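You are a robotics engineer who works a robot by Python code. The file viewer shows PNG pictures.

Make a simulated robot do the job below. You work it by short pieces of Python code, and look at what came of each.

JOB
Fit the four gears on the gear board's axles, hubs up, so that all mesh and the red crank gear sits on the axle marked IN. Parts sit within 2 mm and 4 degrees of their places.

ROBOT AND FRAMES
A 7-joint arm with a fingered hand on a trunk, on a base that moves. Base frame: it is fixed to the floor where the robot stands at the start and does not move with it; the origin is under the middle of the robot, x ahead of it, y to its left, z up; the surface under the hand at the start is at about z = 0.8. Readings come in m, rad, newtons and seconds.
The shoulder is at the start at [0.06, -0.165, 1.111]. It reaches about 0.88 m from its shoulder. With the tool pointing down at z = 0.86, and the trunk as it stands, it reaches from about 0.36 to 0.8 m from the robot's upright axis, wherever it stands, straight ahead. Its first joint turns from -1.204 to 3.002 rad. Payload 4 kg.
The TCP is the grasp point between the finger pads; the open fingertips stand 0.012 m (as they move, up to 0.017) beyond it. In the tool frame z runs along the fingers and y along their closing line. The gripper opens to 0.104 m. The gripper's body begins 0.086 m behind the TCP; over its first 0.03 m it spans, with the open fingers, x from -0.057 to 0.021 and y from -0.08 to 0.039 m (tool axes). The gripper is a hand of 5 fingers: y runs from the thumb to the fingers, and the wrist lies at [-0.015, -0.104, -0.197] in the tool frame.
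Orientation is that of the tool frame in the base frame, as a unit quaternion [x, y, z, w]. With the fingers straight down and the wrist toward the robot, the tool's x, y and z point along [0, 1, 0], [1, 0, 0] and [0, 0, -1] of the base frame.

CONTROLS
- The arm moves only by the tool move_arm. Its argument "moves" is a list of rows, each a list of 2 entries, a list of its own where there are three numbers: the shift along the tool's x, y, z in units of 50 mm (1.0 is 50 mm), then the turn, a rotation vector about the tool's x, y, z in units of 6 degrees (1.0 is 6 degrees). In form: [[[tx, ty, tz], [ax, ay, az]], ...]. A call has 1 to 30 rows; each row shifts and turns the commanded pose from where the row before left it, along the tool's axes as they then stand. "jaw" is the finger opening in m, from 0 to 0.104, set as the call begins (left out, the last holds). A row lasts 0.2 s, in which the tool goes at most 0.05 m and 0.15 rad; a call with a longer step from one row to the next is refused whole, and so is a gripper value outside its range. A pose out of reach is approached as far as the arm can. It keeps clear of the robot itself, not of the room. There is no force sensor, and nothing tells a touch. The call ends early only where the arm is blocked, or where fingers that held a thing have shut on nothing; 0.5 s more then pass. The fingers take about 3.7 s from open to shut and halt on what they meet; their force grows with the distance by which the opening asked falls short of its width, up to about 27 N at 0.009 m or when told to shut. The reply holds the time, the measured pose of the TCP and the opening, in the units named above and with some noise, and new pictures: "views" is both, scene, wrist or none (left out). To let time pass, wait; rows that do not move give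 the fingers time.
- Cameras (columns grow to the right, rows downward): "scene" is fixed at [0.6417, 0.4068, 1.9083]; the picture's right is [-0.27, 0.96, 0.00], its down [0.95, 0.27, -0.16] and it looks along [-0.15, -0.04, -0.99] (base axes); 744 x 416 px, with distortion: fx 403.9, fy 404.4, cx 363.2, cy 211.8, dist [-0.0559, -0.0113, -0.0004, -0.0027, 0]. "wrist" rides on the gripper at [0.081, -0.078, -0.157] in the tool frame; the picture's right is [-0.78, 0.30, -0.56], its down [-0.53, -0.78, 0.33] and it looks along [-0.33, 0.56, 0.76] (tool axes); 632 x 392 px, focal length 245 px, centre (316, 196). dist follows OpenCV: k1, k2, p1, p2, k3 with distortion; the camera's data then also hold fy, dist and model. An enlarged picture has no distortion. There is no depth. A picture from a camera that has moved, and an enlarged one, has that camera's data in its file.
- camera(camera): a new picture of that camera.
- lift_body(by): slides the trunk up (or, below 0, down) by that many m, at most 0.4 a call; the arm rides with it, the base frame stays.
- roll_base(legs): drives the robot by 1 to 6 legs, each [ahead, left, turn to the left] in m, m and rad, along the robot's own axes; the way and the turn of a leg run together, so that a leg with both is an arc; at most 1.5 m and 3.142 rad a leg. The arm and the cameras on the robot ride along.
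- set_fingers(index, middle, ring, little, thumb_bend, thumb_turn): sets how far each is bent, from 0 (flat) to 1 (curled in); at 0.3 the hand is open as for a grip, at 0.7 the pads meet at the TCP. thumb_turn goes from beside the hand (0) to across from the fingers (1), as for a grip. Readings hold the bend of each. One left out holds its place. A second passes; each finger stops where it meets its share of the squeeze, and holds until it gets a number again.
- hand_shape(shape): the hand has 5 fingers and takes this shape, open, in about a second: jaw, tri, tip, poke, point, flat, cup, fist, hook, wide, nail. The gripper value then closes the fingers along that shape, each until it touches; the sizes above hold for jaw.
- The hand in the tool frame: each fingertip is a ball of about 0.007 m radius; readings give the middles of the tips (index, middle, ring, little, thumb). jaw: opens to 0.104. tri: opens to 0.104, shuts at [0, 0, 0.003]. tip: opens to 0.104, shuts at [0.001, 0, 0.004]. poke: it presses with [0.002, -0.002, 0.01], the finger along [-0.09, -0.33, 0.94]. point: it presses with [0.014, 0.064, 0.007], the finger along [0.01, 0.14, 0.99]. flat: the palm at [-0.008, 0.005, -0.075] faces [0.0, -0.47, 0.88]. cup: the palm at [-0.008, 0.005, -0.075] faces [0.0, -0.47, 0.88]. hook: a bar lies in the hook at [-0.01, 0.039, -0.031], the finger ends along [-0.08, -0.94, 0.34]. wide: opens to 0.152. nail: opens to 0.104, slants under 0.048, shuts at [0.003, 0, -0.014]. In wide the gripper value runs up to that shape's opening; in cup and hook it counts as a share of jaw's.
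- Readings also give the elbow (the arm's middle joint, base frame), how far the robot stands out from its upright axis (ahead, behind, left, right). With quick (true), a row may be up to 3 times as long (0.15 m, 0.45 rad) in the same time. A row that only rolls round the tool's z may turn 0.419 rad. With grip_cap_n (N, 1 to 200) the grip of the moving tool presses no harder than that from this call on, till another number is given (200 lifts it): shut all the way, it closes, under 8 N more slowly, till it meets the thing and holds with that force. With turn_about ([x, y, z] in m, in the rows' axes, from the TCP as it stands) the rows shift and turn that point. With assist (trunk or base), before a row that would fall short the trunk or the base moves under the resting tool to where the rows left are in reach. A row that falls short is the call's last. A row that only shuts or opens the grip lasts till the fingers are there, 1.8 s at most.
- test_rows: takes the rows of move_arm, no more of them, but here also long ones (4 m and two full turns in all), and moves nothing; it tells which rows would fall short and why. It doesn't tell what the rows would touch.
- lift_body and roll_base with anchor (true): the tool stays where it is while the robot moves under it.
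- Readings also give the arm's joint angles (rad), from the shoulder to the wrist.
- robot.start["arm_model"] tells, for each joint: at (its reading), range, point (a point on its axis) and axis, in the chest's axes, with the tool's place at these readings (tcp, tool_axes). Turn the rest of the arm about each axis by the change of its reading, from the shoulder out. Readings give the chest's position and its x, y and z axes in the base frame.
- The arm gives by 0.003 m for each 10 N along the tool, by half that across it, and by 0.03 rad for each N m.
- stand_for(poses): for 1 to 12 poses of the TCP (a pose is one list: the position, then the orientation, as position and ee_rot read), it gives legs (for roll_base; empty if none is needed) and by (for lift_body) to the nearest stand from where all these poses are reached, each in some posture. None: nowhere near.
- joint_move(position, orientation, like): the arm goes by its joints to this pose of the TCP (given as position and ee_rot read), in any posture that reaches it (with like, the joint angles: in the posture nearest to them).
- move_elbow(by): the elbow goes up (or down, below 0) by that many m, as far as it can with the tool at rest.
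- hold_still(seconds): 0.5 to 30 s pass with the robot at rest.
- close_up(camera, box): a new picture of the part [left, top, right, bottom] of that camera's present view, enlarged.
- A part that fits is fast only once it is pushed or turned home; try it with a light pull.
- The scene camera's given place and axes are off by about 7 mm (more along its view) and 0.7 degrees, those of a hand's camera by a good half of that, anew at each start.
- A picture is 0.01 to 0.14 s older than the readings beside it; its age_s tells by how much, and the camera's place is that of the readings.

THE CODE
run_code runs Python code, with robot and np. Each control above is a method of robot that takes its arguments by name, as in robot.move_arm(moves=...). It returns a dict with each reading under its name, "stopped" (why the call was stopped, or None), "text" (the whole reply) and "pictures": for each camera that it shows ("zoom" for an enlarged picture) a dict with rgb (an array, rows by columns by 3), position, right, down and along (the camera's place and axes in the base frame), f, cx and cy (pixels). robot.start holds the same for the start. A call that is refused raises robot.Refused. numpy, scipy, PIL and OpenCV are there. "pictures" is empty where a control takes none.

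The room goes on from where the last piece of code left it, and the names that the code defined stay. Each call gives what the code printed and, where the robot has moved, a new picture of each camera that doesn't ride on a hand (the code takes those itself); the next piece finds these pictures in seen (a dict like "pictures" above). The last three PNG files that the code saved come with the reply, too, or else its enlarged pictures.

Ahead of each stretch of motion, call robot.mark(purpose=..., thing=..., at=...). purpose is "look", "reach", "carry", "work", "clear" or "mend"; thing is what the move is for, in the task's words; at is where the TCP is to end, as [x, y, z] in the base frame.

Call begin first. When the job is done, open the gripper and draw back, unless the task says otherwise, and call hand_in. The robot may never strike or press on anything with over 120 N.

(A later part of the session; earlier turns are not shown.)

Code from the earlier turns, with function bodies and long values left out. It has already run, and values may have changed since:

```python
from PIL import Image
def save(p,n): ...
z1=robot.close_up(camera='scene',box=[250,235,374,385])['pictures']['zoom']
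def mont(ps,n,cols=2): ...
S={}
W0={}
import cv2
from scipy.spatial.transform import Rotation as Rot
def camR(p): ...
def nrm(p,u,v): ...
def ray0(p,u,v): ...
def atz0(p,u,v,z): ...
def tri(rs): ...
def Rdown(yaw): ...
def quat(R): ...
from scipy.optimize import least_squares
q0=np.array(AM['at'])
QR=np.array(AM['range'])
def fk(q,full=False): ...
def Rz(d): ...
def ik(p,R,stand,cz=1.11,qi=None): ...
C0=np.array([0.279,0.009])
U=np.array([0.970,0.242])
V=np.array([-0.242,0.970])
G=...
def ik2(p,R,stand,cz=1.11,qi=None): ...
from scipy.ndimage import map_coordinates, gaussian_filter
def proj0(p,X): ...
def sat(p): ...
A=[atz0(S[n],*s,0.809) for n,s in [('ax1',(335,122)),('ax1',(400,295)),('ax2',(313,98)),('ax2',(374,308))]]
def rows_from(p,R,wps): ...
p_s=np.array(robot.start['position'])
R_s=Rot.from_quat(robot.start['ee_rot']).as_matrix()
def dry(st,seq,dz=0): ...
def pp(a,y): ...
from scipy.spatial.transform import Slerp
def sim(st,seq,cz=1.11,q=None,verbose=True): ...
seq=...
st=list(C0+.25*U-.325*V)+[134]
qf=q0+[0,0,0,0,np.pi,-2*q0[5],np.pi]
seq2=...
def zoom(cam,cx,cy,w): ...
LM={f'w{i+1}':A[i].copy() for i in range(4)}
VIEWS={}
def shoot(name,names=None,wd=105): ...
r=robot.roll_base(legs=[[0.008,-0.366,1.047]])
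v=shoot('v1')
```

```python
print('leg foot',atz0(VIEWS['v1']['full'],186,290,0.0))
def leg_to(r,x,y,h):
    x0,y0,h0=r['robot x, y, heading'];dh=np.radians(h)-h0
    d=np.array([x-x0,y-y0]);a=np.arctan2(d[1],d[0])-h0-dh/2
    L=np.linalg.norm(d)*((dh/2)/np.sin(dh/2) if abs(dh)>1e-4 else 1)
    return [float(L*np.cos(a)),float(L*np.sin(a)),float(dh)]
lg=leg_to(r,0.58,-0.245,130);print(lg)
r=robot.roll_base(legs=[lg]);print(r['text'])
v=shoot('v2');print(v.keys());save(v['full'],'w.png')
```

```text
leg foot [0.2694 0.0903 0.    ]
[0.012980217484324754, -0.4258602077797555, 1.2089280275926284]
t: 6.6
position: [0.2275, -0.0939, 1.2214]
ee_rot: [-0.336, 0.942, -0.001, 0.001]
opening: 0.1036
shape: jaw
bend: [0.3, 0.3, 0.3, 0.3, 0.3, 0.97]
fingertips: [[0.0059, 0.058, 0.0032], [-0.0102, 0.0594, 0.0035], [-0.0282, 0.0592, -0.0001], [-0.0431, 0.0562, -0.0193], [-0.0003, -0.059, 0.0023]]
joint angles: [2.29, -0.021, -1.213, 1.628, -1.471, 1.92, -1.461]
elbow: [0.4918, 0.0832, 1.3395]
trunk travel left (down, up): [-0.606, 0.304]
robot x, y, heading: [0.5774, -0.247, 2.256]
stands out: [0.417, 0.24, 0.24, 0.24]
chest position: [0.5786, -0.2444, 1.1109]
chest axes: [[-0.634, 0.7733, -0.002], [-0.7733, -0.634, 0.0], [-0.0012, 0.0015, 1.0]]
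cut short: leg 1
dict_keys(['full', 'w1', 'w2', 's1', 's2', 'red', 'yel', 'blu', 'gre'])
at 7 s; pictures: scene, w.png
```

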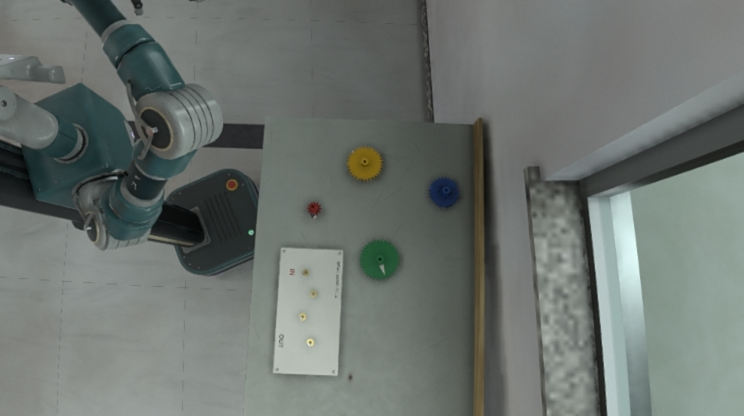

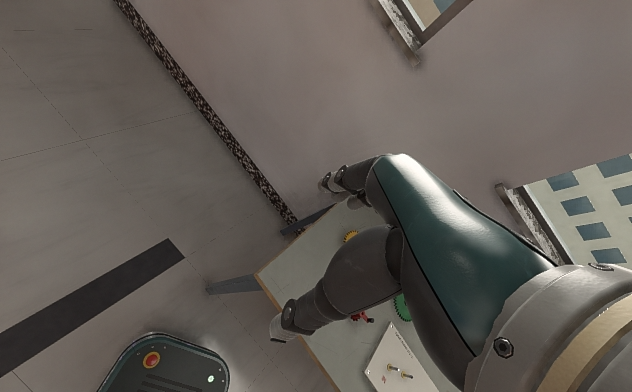

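```python
print(r['stopped'],{k:v for k,v in r.items() if k not in robot.start})
zz=zoom('scene',310,283,90)
g=lambda p:cv2.cvtColor(np.asarray(p['rgb']).astype(np.uint8),cv2.COLOR_RGB2GRAY).astype(np.float32)
print(cv2.phaseCorrelate(g(zz),g(S['ax1'])))
V0,V1,V2=VIEWS['v0'],VIEWS['v1'],VIEWS['v2']
mont([V1[k] for k in ['red','yel','blu','gre','s1','s2']],'a.png',3)
mont([V2[k] for k in ['w1','s1','s2','red']]+[V0[k] for k in ['s1','s2','s3','s4']],'b.png',3)
mont([S[k] for k in ['s1','s2','s3','s4']],'c.png',2)
```

```text
None {'cut short': 'leg 1'}
((-0.0025548449903567416, -0.0024544167983719944), 1.0052472372172792)
at 7 s; pictures: a.png, b.png, c.png
```

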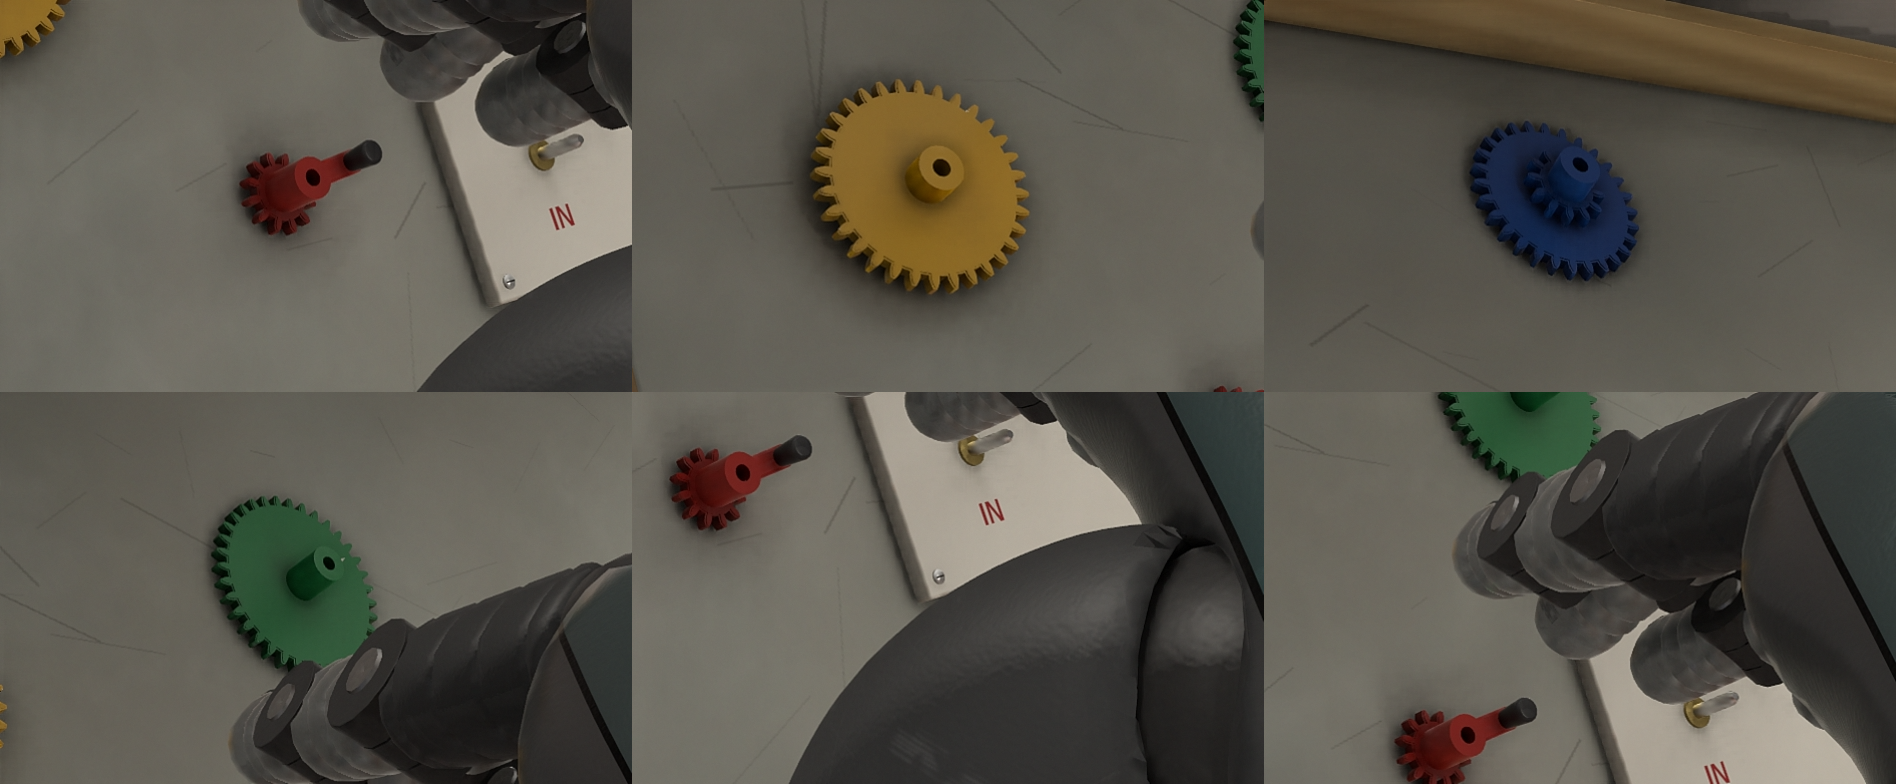

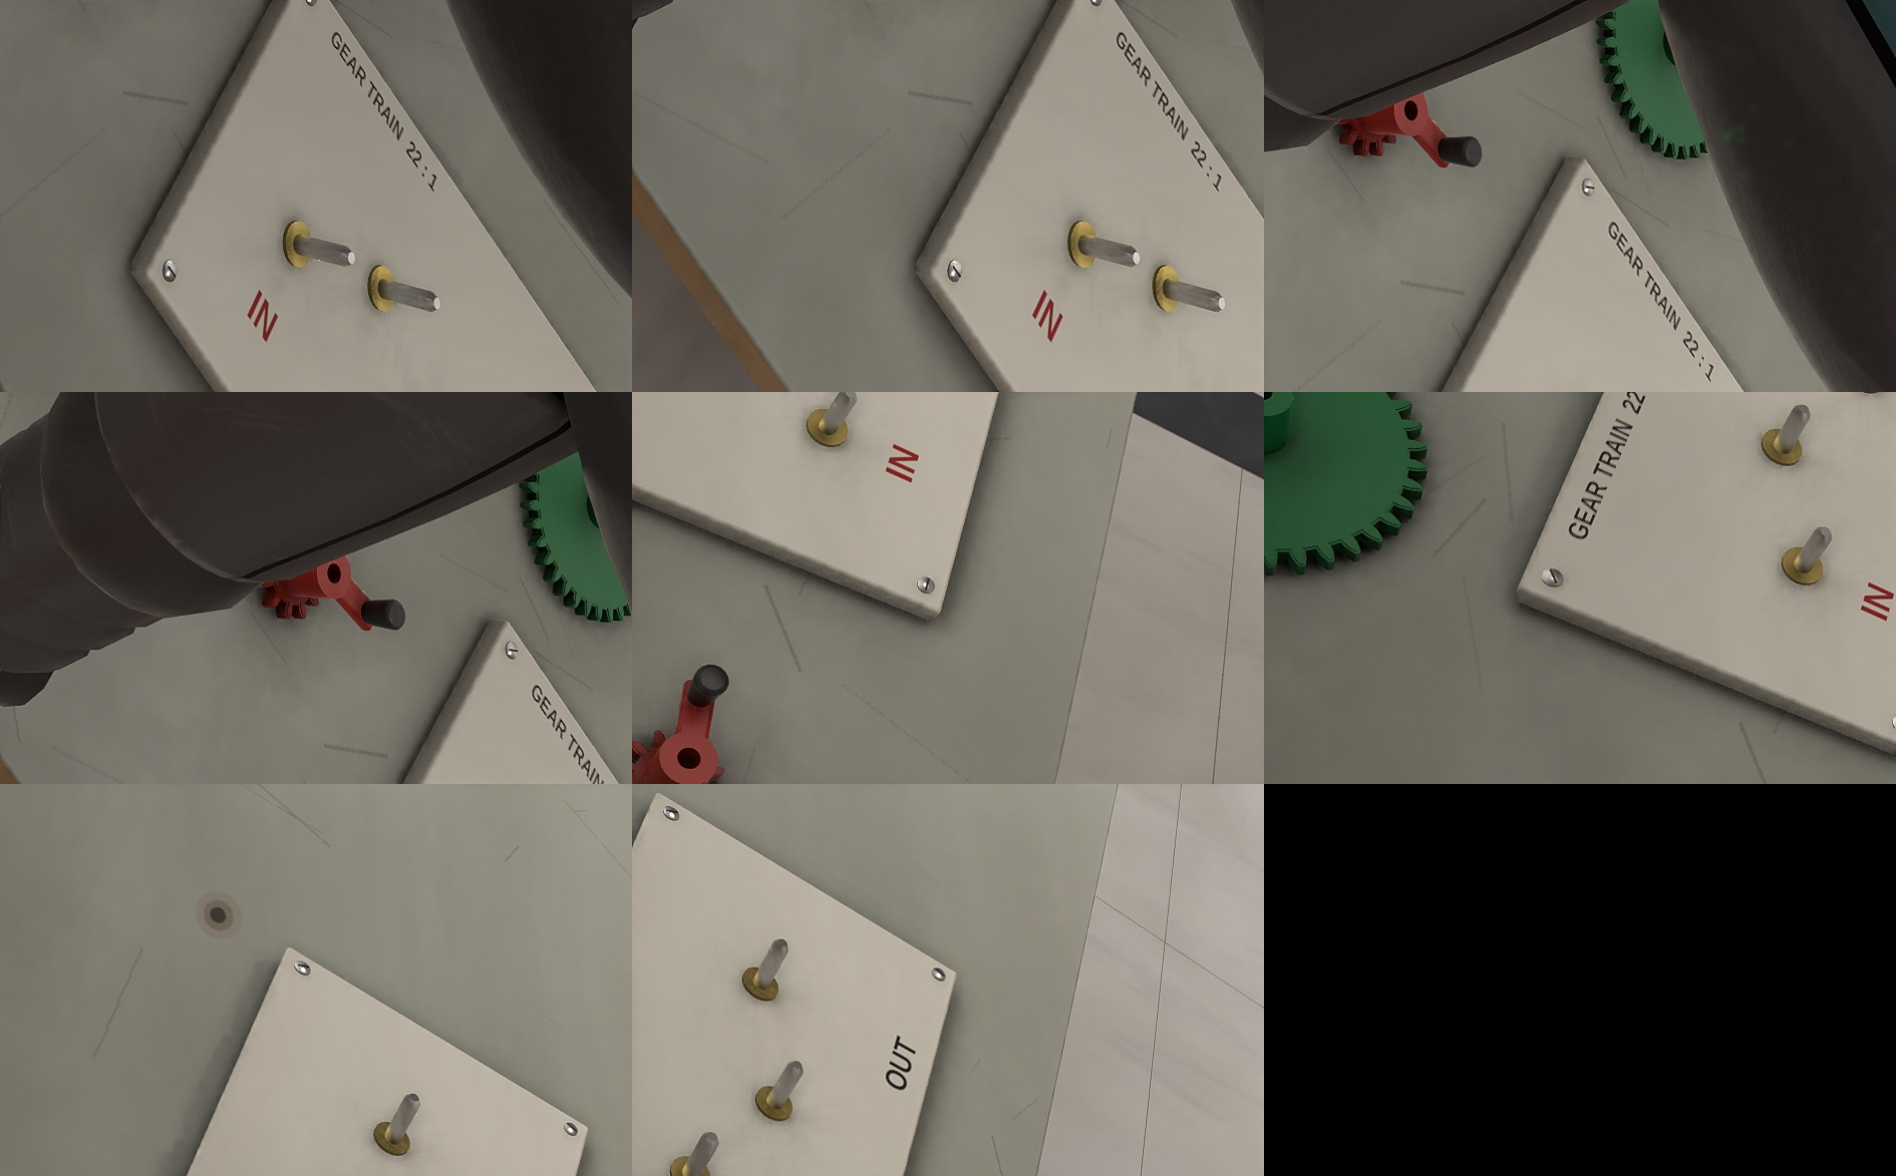

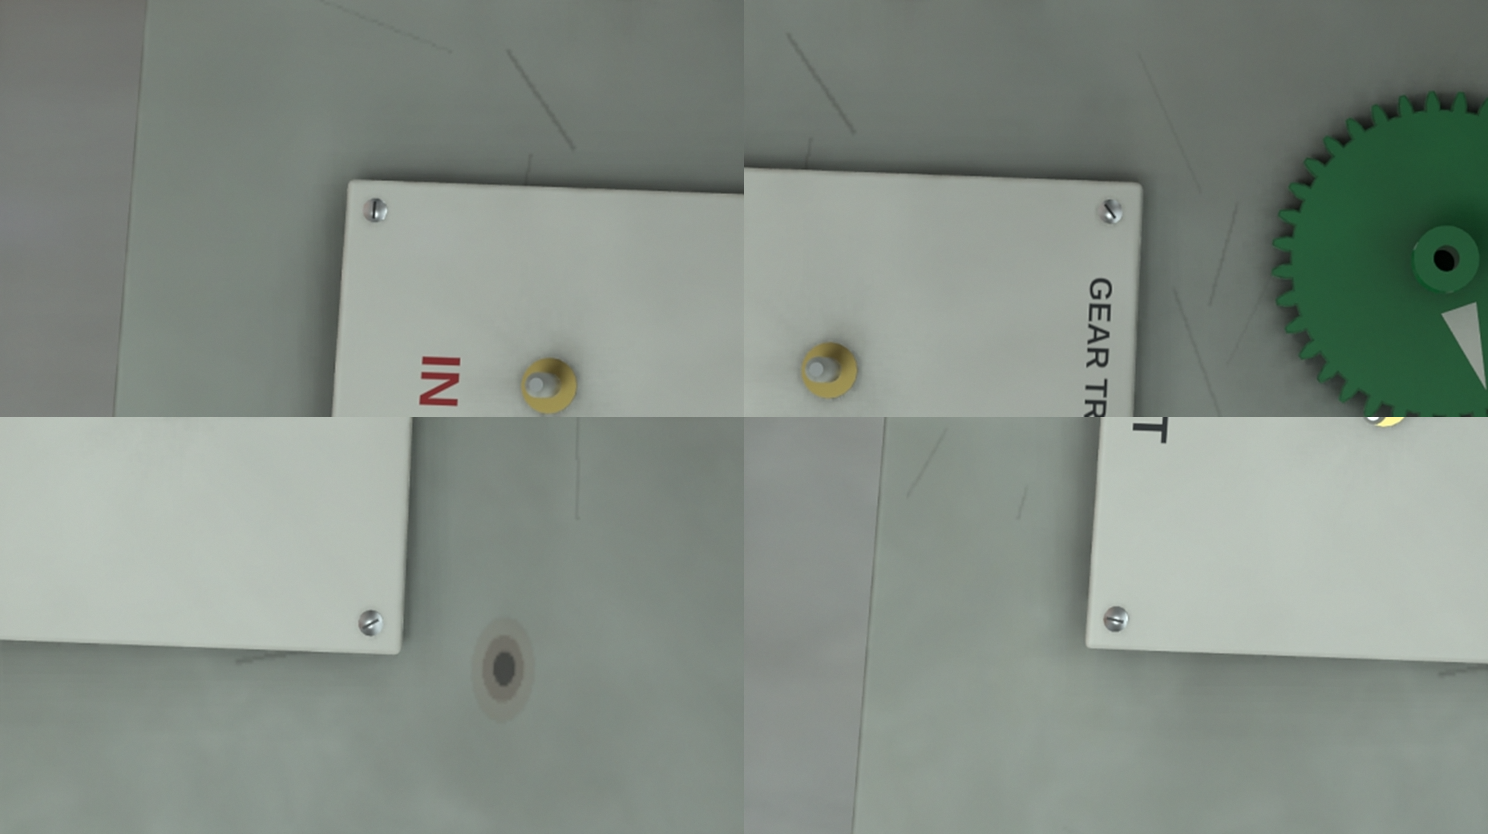

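```python
OBS=[]
def ob(view,p,**kw):
    Wd,Hd=p['rgb'].shape[1],p['rgb'].shape[0]
    for n,(u,v) in kw.items(): OBS.append((view,p,n,u%Wd,v%Hd))
ob('S',S['red'],red=(364,181),knob=(365,251));ob('S',S['yel'],yel=(1114,196));ob('S',S['blu'],blu=(388,610));ob('S',S['gre'],gre=(1115,617))
ob('S',S['ax1'],t1=(322,121),t2=(389,299),w1=(335,122),w2=(400,295));ob('S',S['ax2'],t3=(1044,108),t4=(1106,324),w3=(1057,98),w4=(1118,308))
ob('S',S['s1'],s1=(375,210),k1=(507,50),k2=(575,149));ob('S',S['s2'],s2=(1111,211));ob('S',S['s3'],s3=(371,623),spot=(504,668));ob('S',S['s4'],s4=(1116,619))
ob('v0',W0['red'],red=(326,215),knob=(357,112));ob('v0',W0['yel'],yel=(952,182));ob('v0',W0['gre'],gre=(960,538))
ob('v0',W0['ax1'],t1=(331,666-417),t2=(303,506-417),w1=(303,710-417),w2=(276,554-417))
ob('v0',W0['ax2'],t3=(1118-744,665-417),t4=(1100-744,504-417),w3=(1091-744,713-417),w4=(1073-744,556-417))
ob('v0',V0['s1'],s1=(926,584),k1=(800,670),k2=(765,586));ob('v0',V0['s2'],s2=(1552,577));ob('v0',V0['s3'],s3=(302,968),spot=(218,915));ob('v0',V0['s4'],s4=(938,974))
ob('v1',V1['red'],red=(313,177),knob=(371,151),s1=(509,282),w1=(542,155),t1=(579,140));ob('v1',V1['yel'],yel=(942,167));ob('v1',V1['blu'],blu=(1580,164));ob('v1',V1['gre'],gre=(329,564))
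ob('v2',V2['w1'],s1=(169,271),w1=(297,244),w2=(382,288),t1=(351,258),t2=(436,303),k1=(123,93),k2=(187,103));ob('v2',V2['s2'],s2=(1588,187),red=(1411,110),knob=(1475,152))
CAL={'m':np.zeros(6),'S':np.zeros(6)}
rv=lambda x:cv2.Rodrigues(np.array(x,float))[0]
def campose(view,p,C=None):
    C=C or CAL;R=camR(p);o=np.array(p['position'])
    if view=='S': return o+C['S'][:3],R@rv(C['S'][3:])
    d=C.get(view,np.zeros(6))
    return o+R@C['m'][:3]+d[:3],rv(d[3:])@R@rv(C['m'][3:])
def proj(view,p,X,C=None):
    o,R=campose(view,p,C);c=(np.atleast_2d(X)-o)@R
    return np.c_[p['cx']+p['f']*c[:,0]/c[:,2],p['cy']+p['f']*c[:,1]/c[:,2]]
def ray(view,p,u,v):
    o,R=campose(view,p);d=R@nrm(p,u,v);return o,d/np.linalg.norm(d)
def atz(view,p,u,v,z):
    o,d=ray(view,p,u,v);return o+d*(z-o[2])/d[2]
def BA(sp=0.0005,sr=0.0015,show=True):
    views=sorted({o[0] for o in OBS}-{'S'});names=sorted({o[2] for o in OBS})
    for n in names:
        if n not in LM: LM[n]=tri([ray(o[0],o[1],o[3],o[4]) for o in OBS if o[2]==n])[0]
    keys=['m','S']+views
    x0=np.r_[np.concatenate([CAL.get(k,np.zeros(6)) for k in keys]),np.concatenate([LM[n] for n in names])]
    def un(x): return {k:x[6*i:6*i+6] for i,k in enumerate(keys)},{n:x[6*len(keys)+3*i:][:3] for i,n in enumerate(names)}
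    def f(x):
        C,L=un(x);e=[(proj(v,p,L[n],C)[0]-[a,b])/0.8 for v,p,n,a,b in OBS]
        e+=[C['m']/([.004]*3+[.007]*3),C['S']/([.008]*3+[.012]*3)]+[C[k]/([sp]*3+[sr]*3) for k in views]
        for i in '1234':
            e.append((L['t'+i]-L['w'+i])[:2]/1e-4)
            e.append([(L[c+i][2]-L[c+'1'][2])/1e-4 for c in 'tws'])
        e.append([(np.linalg.norm(L['w%d'%(i+2)]-L['w%d'%(i+1)])-d)/0.002 for i,d in enumerate([.06,.066,.069])])
        e.append([(L['k1'][2]-L['spot'][2])/2e-4,(L['k2'][2]-L['spot'][2])/2e-4])
        return np.concatenate(e)
    s=least_squares(f,x0,x_scale=1e-3,loss='soft_l1',f_scale=2,max_nfev=40)
    C,L=un(s.x);CAL.update(C);LM.update(L)
    sd=np.sqrt(np.diag(np.linalg.inv(s.jac.T@s.jac)));Cs,Ls=un(sd)
    e=s.fun[:2*len(OBS)].reshape(-1,2)*0.8
    print('rms',e.std(),[(o[0],o[2],np.round(k,1)) for o,k in zip(OBS,e) if np.abs(k).max()>2])
    if show:
        for k in keys: print(k,C[k],Cs[k])
        for n in names: print(n,L[n],Ls[n])
        print(np.linalg.norm(np.diff([L['w'+i] for i in '1234'],axis=0),axis=1))
BA()
```

```text
rms 0.4914077822064771 [('v0', 't3', array([ 2.1, -0.1]))]
m [ 0.0014 -0.0021  0.0023 -0.0001 -0.0007 -0.0052] [0.0032 0.0019 0.003  0.0033 0.0026 0.0045]
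S [-0.0014  0.0028  0.0011  0.0013  0.0066  0.0074] [0.0046 0.0048 0.0053 0.0037 0.0034 0.0057]
v0 [ 0.0001 -0.     -0.      0.0004  0.0005 -0.0013] [0.0005 0.0005 0.0005 0.0013 0.0013 0.0012]
v1 [-0.     -0.      0.0001  0.0001 -0.0009  0.0011] [0.0005 0.0005 0.0005 0.0012 0.0011 0.0012]
v2 [-0.      0.     -0.0001 -0.0002  0.      0.0004] [0.0005 0.0005 0.0005 0.0013 0.0013 0.0012]
blu [0.3524 0.5727 0.8338] [0.0033 0.0049 0.0069]
gre [0.5812 0.4456 0.8338] [0.0033 0.004  0.0068]
k1 [0.5652 0.2152 0.7998] [0.0024 0.0023 0.0071]
k2 [0.5909 0.2463 0.7998] [0.0027 0.0026 0.0071]
knob [0.5168 0.2441 0.8508] [0.0021 0.0023 0.0067]
red [0.4926 0.2348 0.8336] [0.002  0.0022 0.0069]
s1 [0.6282 0.1905 0.812 ] [0.0028 0.0024 0.007 ]
s2 [0.5941 0.3362 0.812 ] [0.0029 0.0032 0.007 ]
s3 [0.895  0.4061 0.812 ] [0.0054 0.0047 0.007 ]
s4 [0.9288 0.2606 0.812 ] [0.0054 0.0041 0.007 ]
spot [0.9    0.4517 0.7998] [0.0056 0.005  0.0071]
t1 [0.6677 0.2622 0.8429] [0.0032 0.0029 0.0068]
t2 [0.7156 0.2984 0.8429] [0.0037 0.0033 0.0068]
t3 [0.7809 0.2881 0.8428] [0.0042 0.0035 0.0068]
t4 [0.8389 0.3258 0.8429] [0.0047 0.004  0.0068]
w1 [0.6677 0.2622 0.8134] [0.0032 0.0029 0.007 ]
w2 [0.7156 0.2984 0.8134] [0.0037 0.0033 0.007 ]
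w3 [0.7809 0.2881 0.8134] [0.0042 0.0035 0.007 ]
w4 [0.8389 0.3258 0.8134] [0.0047 0.004  0.007 ]
yel [0.3338 0.3368 0.8339] [0.002  0.0029 0.0069]
[0.06   0.0662 0.0691]
at 7 s; pictures: none, as the robot has not moved
```

```python
def circ(r,z,n=90):
    t=np.linspace(0,2*np.pi,n+1);return np.c_[r*np.cos(t),r*np.sin(t),np.full(n+1,z)]
def outline(N,z,ph=0):
    rp=0.0015*N;pts=[]
    prof=[(-0.00375,0.0023),(-0.002,0.0024),(0,0.0020),(0.003,0.0007)]
    for k in range(N):
        a=ph+2*np.pi*k/N;c,s=np.cos(a),np.sin(a)
        for dr,hw in [(d,-h) for d,h in prof]+prof[::-1]:
            pts.append([(rp+dr)*c-hw*s,(rp+dr)*s+hw*c,z])
    return np.array(pts+pts[:1])
def overlay(view,p,curves,sc=3,gain=1.0,pad=15,crop=True):
    uvs=[proj(view,p,c) for c in curves]
    im=cv2.resize(np.clip(np.asarray(p['rgb'])*float(gain),0,255).astype(np.uint8),None,fx=sc,fy=sc,interpolation=cv2.INTER_CUBIC)
    cols=[(255,255,255),(0,255,255),(255,0,255),(255,80,80),(255,255,0),(80,255,80)]
    for i,uv in enumerate(uvs): cv2.polylines(im,[np.round((uv*sc-0.5)*16).astype(np.int32)],False,cols[i%6],1,cv2.LINE_AA,4)
    if crop:
        a=np.vstack(uvs);lo=np.maximum(a.min(0)-pad,0)*sc;hi=(a.max(0)+pad)*sc
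        im=im[int(lo[1]):int(hi[1]),int(lo[0]):int(hi[0])]
    return im
def phase(view,p,c,N,z,R=np.eye(3),im=None):
    th=np.linspace(0,2*np.pi,N*40,endpoint=False);im=sat(p) if im is None else im;F=0
    for dr in(-.001,0,.001):
        r=0.0015*N+dr;uv=proj(view,p,c+np.c_[r*np.cos(th),r*np.sin(th),0*th+z]@R.T)-0.5
        F+=np.sum(map_coordinates(im,[uv[:,1],uv[:,0]],order=1)*np.exp(1j*N*th))
    return np.angle(F)/N
cy_=LM['yel']-[0,0,.034];cg=LM['gre']-[0,0,.034];cb=LM['blu']-[0,0,.034]
py=phase('S',S['yel'],cy_,32,.017);pg=phase('S',S['gre'],cg,36,.008);pb=phase('S',S['blu'],cb,28,.008)
print(np.degrees([py,pg,pb]))
cv=[cy_+c for c in [outline(32,.017,py),circ(.01,.034),circ(.004,.034),circ(.01,.017),circ(.051,.009)]]
mont([overlay('v1',V1['yel'],cv,4,1.4),overlay('v0',W0['yel'],cv,2,1.4)],'a.png')
cv=[cg+c for c in [outline(36,.008,pg),circ(.01,.034),circ(.004,.034),circ(.01,.008),circ(.057,.0)]]
cv2_=[cb+c for c in [outline(28,.008,pb),circ(.01,.034),circ(.004,.034),circ(.021,.017),circ(.045,.0)]]
mont([overlay('v0',W0['gre'],cv,2.5,2),overlay('v1',V1['blu'],cv2_,4,2)],'b.png')
```

```text
[ 1.8637 -1.3    -5.1549]
at 7 s; pictures: none, as the robot has not moved
```

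View /workdir/runs/start0/a.png

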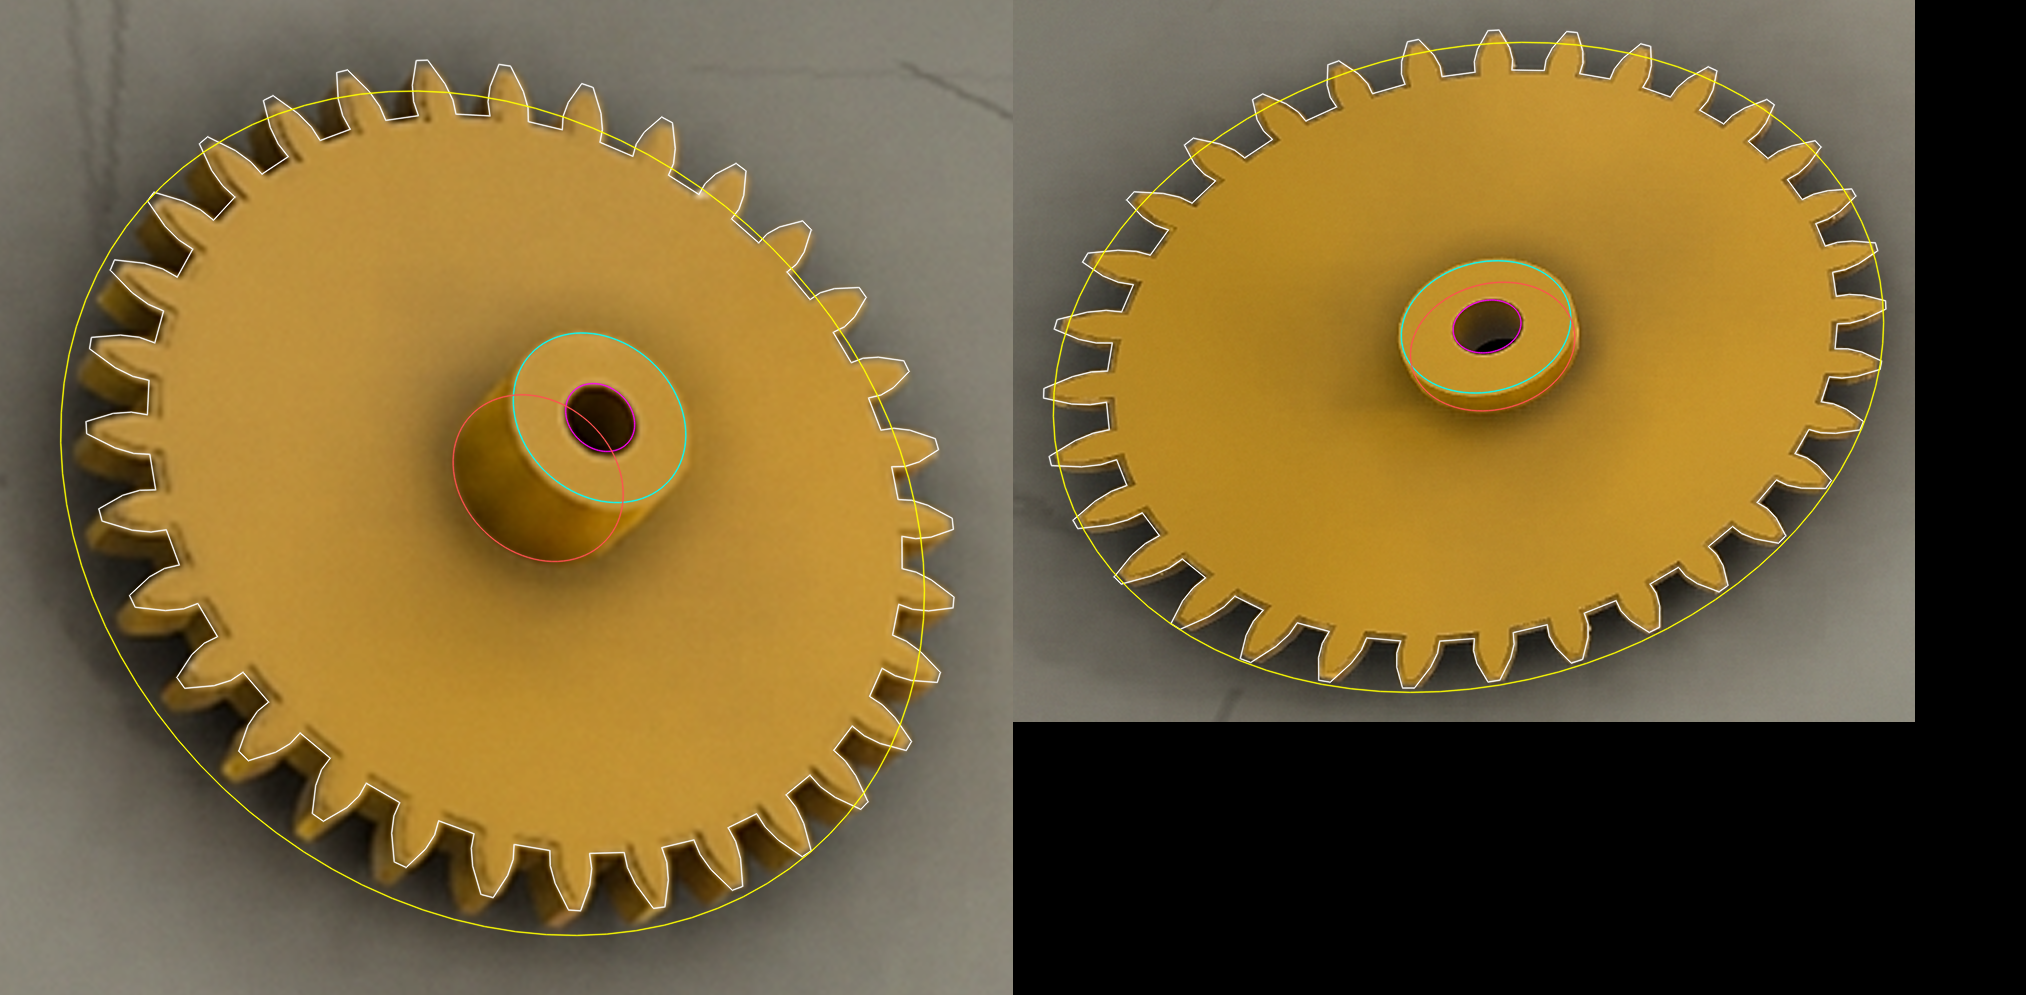

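View /workdir/runs/start0/b.png

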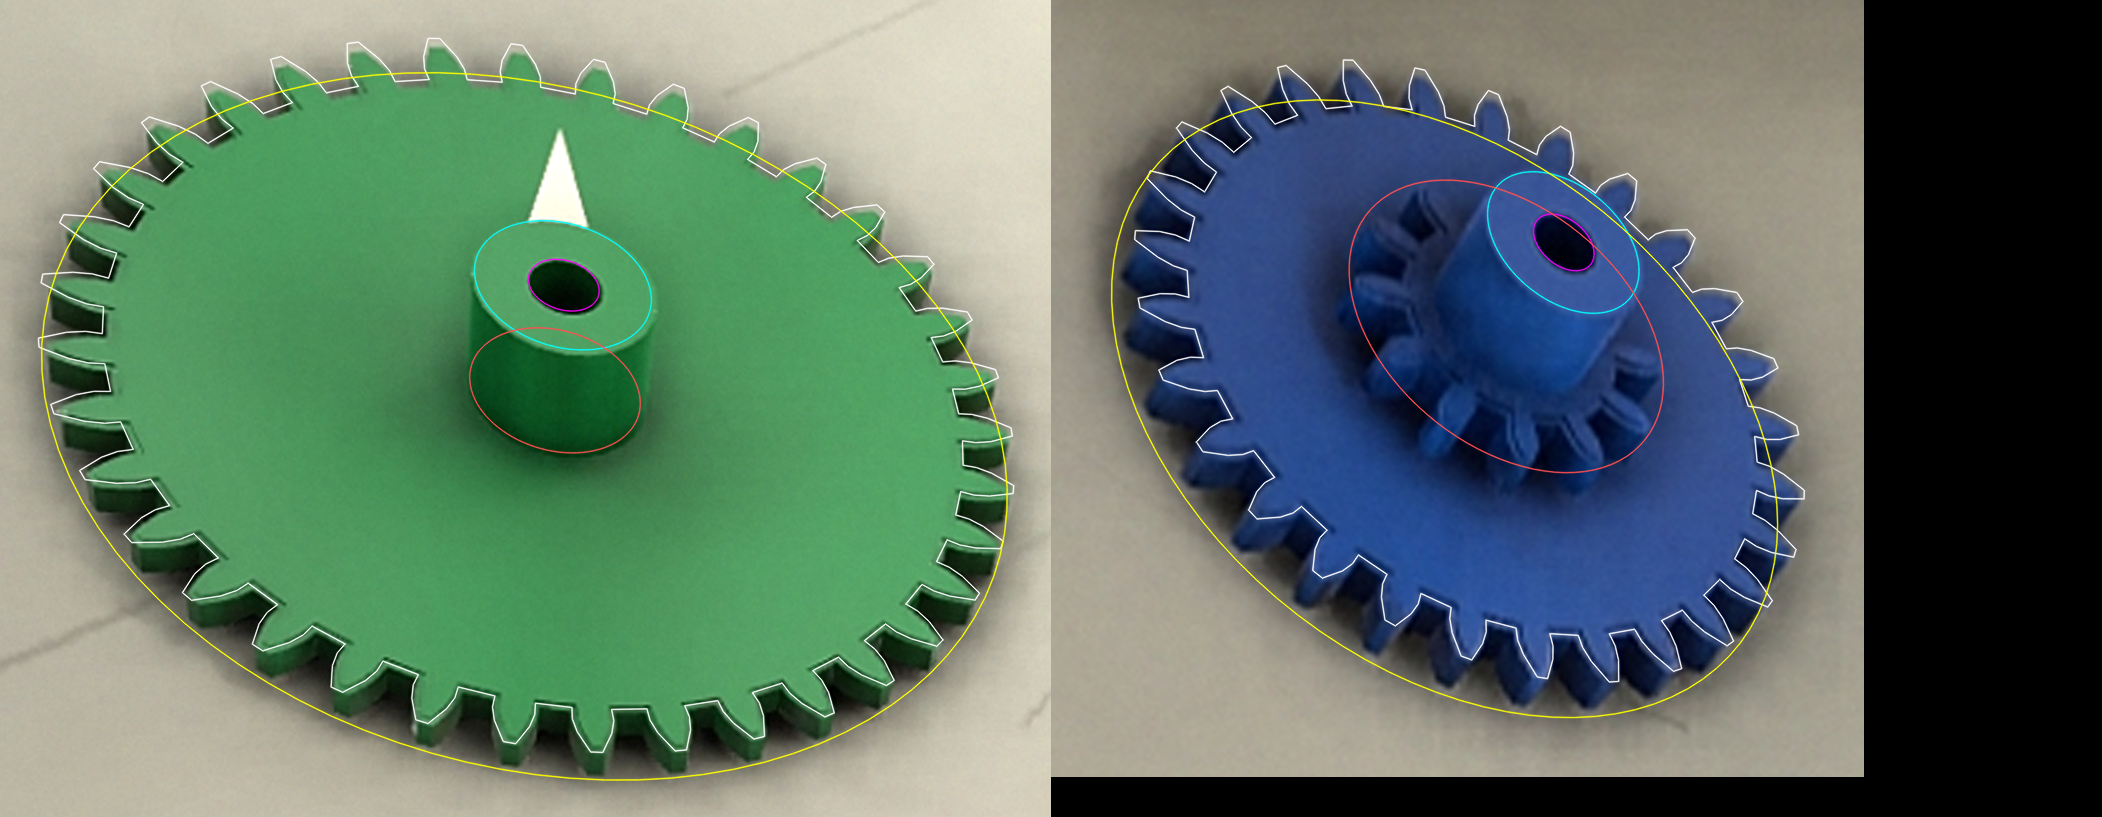

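```python
from scipy.interpolate import CubicSpline
ST={}
def upd(r):
    ST['r']=r;ST['p']=np.array(r['position']);ST['R']=Rot.from_quat(r['ee_rot']).as_matrix()
def brief(r):
    R=Rot.from_quat(r['ee_rot']).as_matrix()
    print('t',r['t'],'pos',r['position'],'yaw %.2f'%np.degrees(np.arctan2(R[1,1],R[0,1])),'z',R[:,2],'open',r['opening'],'stopped',r['stopped'],'q',r['joint angles'],'chest',r['chest position'],{k:v for k,v in r.items() if k not in robot.start})
def plan(p,R,ctrl,R2,vmax=0.04,wmax=0.1,nmin=2):
    # Bezier path through control points, eased in and out
    P=np.array([p]+[np.array(c,float) for c in ctrl]);t=np.linspace(0,1,400);n=len(P)-1
    from math import comb
    B=sum(np.outer(comb(n,i)*t**i*(1-t)**(n-i),P[i]) for i in range(n+1))
    s=np.r_[0,np.cumsum(np.linalg.norm(np.diff(B,axis=0),axis=1))];L=s[-1]
    w_=Rot.from_matrix(R.T@R2).as_rotvec()
    for N in range(nmin,31):
        k=np.arange(N)+.5;vel=np.minimum(1,np.minimum(k,N-k)/2.5);vel/=vel.sum()
        if vel.max()*L<=vmax and vel.max()*np.linalg.norm(w_)<=wmax: break
    f=np.cumsum(vel)
    return [(np.array([np.interp(a*L,s,B[:,j]) for j in range(3)]),R@rv(w_*a)) for a in f]
def run(wps,test=True,**kw):
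    rows=rows_from(ST['cp'],ST['cR'],wps)
    if test:
        t=robot.test_rows(moves=rows)['text']
        if not t.startswith('every row'): print(t);raise Exception('not in reach')
    r=robot.move_arm(moves=rows,**kw);upd(r);ST['cp'],ST['cR']=wps[-1];brief(r)
    print('  rows',len(rows),'cmd',ST['cp'],'err',ST['p']-ST['cp'],Rot.from_matrix(ST['R']@ST['cR'].T).as_rotvec())
    return r
def go(ctrl,R2=None,vmax=0.04,wmax=0.1,nmin=2,**kw):
    return run(plan(ST['cp'],ST['cR'],ctrl,ST['cR'] if R2 is None else R2,vmax,wmax,nmin),**kw)
upd(r);ST['cp']=ST['p'].copy();ST['cR']=ST['R'].copy()
G={k:list(LM[n][:2]) for k,n in dict(blu='blu',yel='yel',gre='gre',red='red',a1='w1',a2='w2',a3='w3',a4='w4').items()}
def dry2(seq): return robot.test_rows(moves=rows_from(ST['cp'],ST['cR'],[(np.array(G[n]+[z]),Rdown(y)) for n,z,y in seq]))['text'].split('\n')[0]
print(dry2(pp('gre',105)+pp('a4',90)+pp('blu',108)+pp('a2',100)+[('yel',.86,115),('a3',.86,100),('red',.83,120),('a1',.84,110)]))
wps=plan(ST['cp'],ST['cR'],[[0.36,0.3,1.12],G['gre']+[1.0],G['gre']+[0.875]],Rdown(105),0.048)
print(len(wps),robot.test_rows(moves=rows_from(ST['cp'],ST['cR'],wps))['text'])
```

```text
every row is in reach
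19 every row is in reach
fingertips at the last pose, as now bent (base frame): [[0.56, 0.499, 0.872], [0.576, 0.504, 0.871], [0.592, 0.508, 0.875], [0.607, 0.51, 0.894], [0.596, 0.387, 0.873]]
at 7 s; pictures: scene
```

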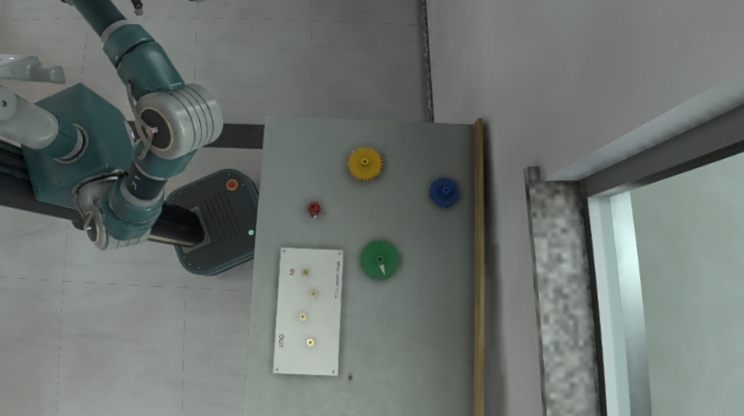

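```python
robot.mark(purpose='reach',thing='green gear',at=G['gre']+[0.827])
r=robot.hand_shape(shape='tri');print(r['fingertips'],r['bend'],r['position'],r['ee_rot'])
r=run(wps,test=False,jaw=0.044);print(r['fingertips'],r['bend'])
v=shoot('v3');print(v.keys());save(v['full'],'w.png')
mont([v[k] for k in v if k!='full'],'a.png',3)
```

```text
[[0.0093, 0.0576, 0.0037], [-0.0094, 0.059, 0.0041], [-0.0245, -0.0064, -0.0499], [-0.0368, -0.009, -0.0555], [-0.0003, -0.059, 0.0023]] [0.31, 0.3, 0.92, 0.92, 0.3, 0.97] [0.2281, -0.0948, 1.224] [-0.336, 0.942, -0.001, 0.0]
t 12.6 pos [0.5795, 0.4446, 0.8742] yaw 105.06 z [ 0.0003 -0.002  -1.    ] open 0.0442 stopped None q [1.733, 1.428, -1.859, 1.794, -2.103, 1.023, -2.169] chest [0.5816, -0.2417, 1.1108] {"joints allow a turn about the tool's z of": [5.585, -0.349]}
  rows 19 cmd [0.5812 0.4456 0.875 ] err [-0.0017 -0.001  -0.0008] [-0.002  -0.0003  0.0011]
[[0.0093, 0.0284, 0.004], [-0.0091, 0.0292, 0.0043], [-0.0252, -0.0071, -0.0551], [-0.0361, -0.0075, -0.0626], [0.0003, -0.0304, 0.0035]] [0.53, 0.53, 0.95, 0.96, 0.53, 1.0]
dict_keys(['full', 's2', 'blu', 'gre'])
at 13 s; pictures: scene, w.png, a.png
```

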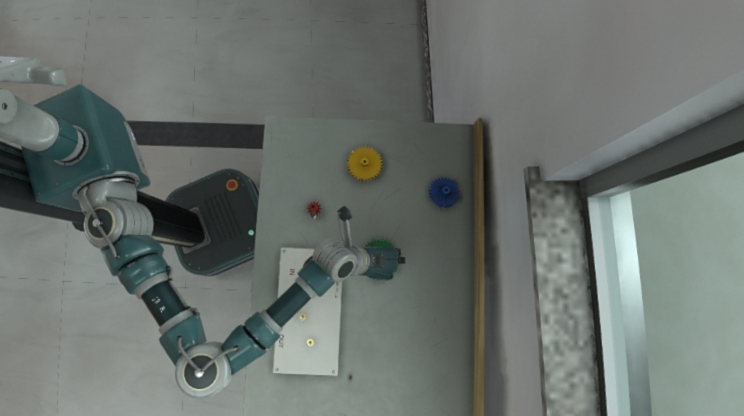

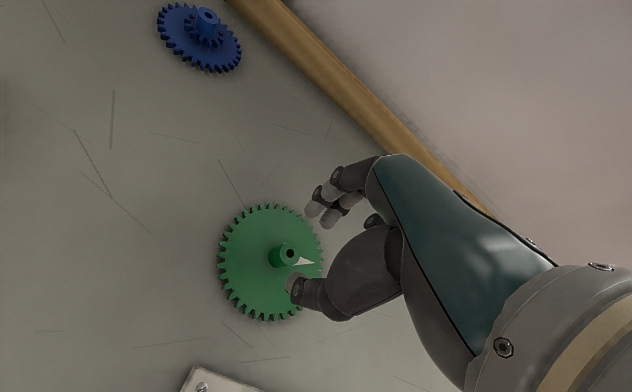

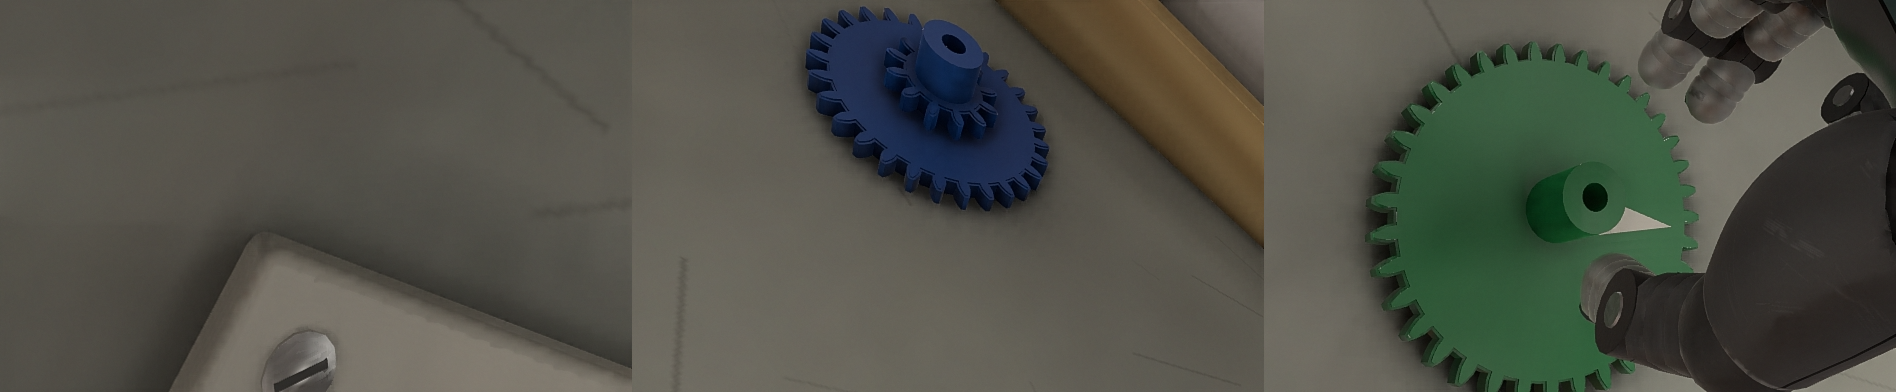

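```python
V3=VIEWS['v3']
ob('v3',V3['gre'],gre=(1595,197));ob('v3',V3['blu'],blu=(954,43))
def rescale(p,k): return dict(p,f=p['f']*k,cx=p['cx']*k,cy=p['cy']*k)
ob('v3',rescale(V3['s2'],.3),s2=(300*.3,369*.3))
BA()
zt=zoom('wrist',250,245,100);V3['teeth']=zt
Image.fromarray(cv2.resize(np.clip(zt['rgb']*1.7,0,255).astype(np.uint8),None,fx=2.5,fy=2.5,interpolation=cv2.INTER_CUBIC)).save('t1.png')
```

```text
rms 0.48332282758183864 [('v0', 't3', array([ 2.1, -0.1]))]
m [ 0.0009 -0.0021  0.0022  0.0001 -0.0006 -0.0052] [0.0022 0.0014 0.0029 0.0014 0.0016 0.0019]
S [-0.0013  0.0029  0.0019  0.001   0.007   0.007 ] [0.0036 0.0037 0.0039 0.0035 0.0033 0.0019]
v0 [ 0.0001 -0.     -0.      0.0005  0.0004 -0.0011] [0.0005 0.0005 0.0005 0.0013 0.0013 0.0011]
v1 [-0.      0.      0.0001  0.0003 -0.0009  0.0011] [0.0005 0.0005 0.0005 0.0011 0.0011 0.0011]
v2 [ 0.      0.     -0.0001 -0.0001 -0.      0.0005] [0.0005 0.0005 0.0005 0.0013 0.0012 0.0012]
v3 [-0.     -0.     -0.0001 -0.0002 -0.0001 -0.0003] [0.0005 0.0005 0.0005 0.0014 0.0014 0.0012]
blu [0.3523 0.5734 0.8334] [0.0008 0.0008 0.0038]
gre [0.5813 0.4462 0.8331] [0.0008 0.0008 0.0039]
k1 [0.5655 0.2156 0.7991] [0.0008 0.0007 0.0039]
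k2 [0.5912 0.2467 0.7991] [0.0008 0.0008 0.0039]
knob [0.517  0.2445 0.8501] [0.0007 0.0007 0.0039]
red [0.4928 0.2352 0.8329] [0.0007 0.0007 0.0039]
s1 [0.6285 0.1908 0.8113] [0.0008 0.0008 0.0039]
s2 [0.5944 0.3368 0.8113] [0.0008 0.0007 0.0039]
s3 [0.8957 0.4068 0.8113] [0.0013 0.0012 0.0039]
s4 [0.9296 0.2611 0.8113] [0.0013 0.0012 0.0039]
spot [0.9006 0.4525 0.7991] [0.0013 0.0012 0.0039]
t1 [0.6681 0.2626 0.8422] [0.0009 0.0008 0.0039]
t2 [0.716  0.2989 0.8422] [0.0009 0.0009 0.0039]
t3 [0.7814 0.2886 0.8422] [0.001  0.001  0.0039]
t4 [0.8395 0.3264 0.8422] [0.0011 0.0011 0.0039]
w1 [0.6681 0.2626 0.8127] [0.0009 0.0008 0.0039]
w2 [0.716  0.2989 0.8127] [0.0009 0.0009 0.0039]
w3 [0.7814 0.2886 0.8127] [0.001  0.001  0.0039]
w4 [0.8395 0.3263 0.8127] [0.0011 0.0011 0.0039]
yel [0.3337 0.3373 0.8333] [0.0006 0.0007 0.0039]
[0.0601 0.0663 0.0692]
at 13 s; pictures: t1.png
```

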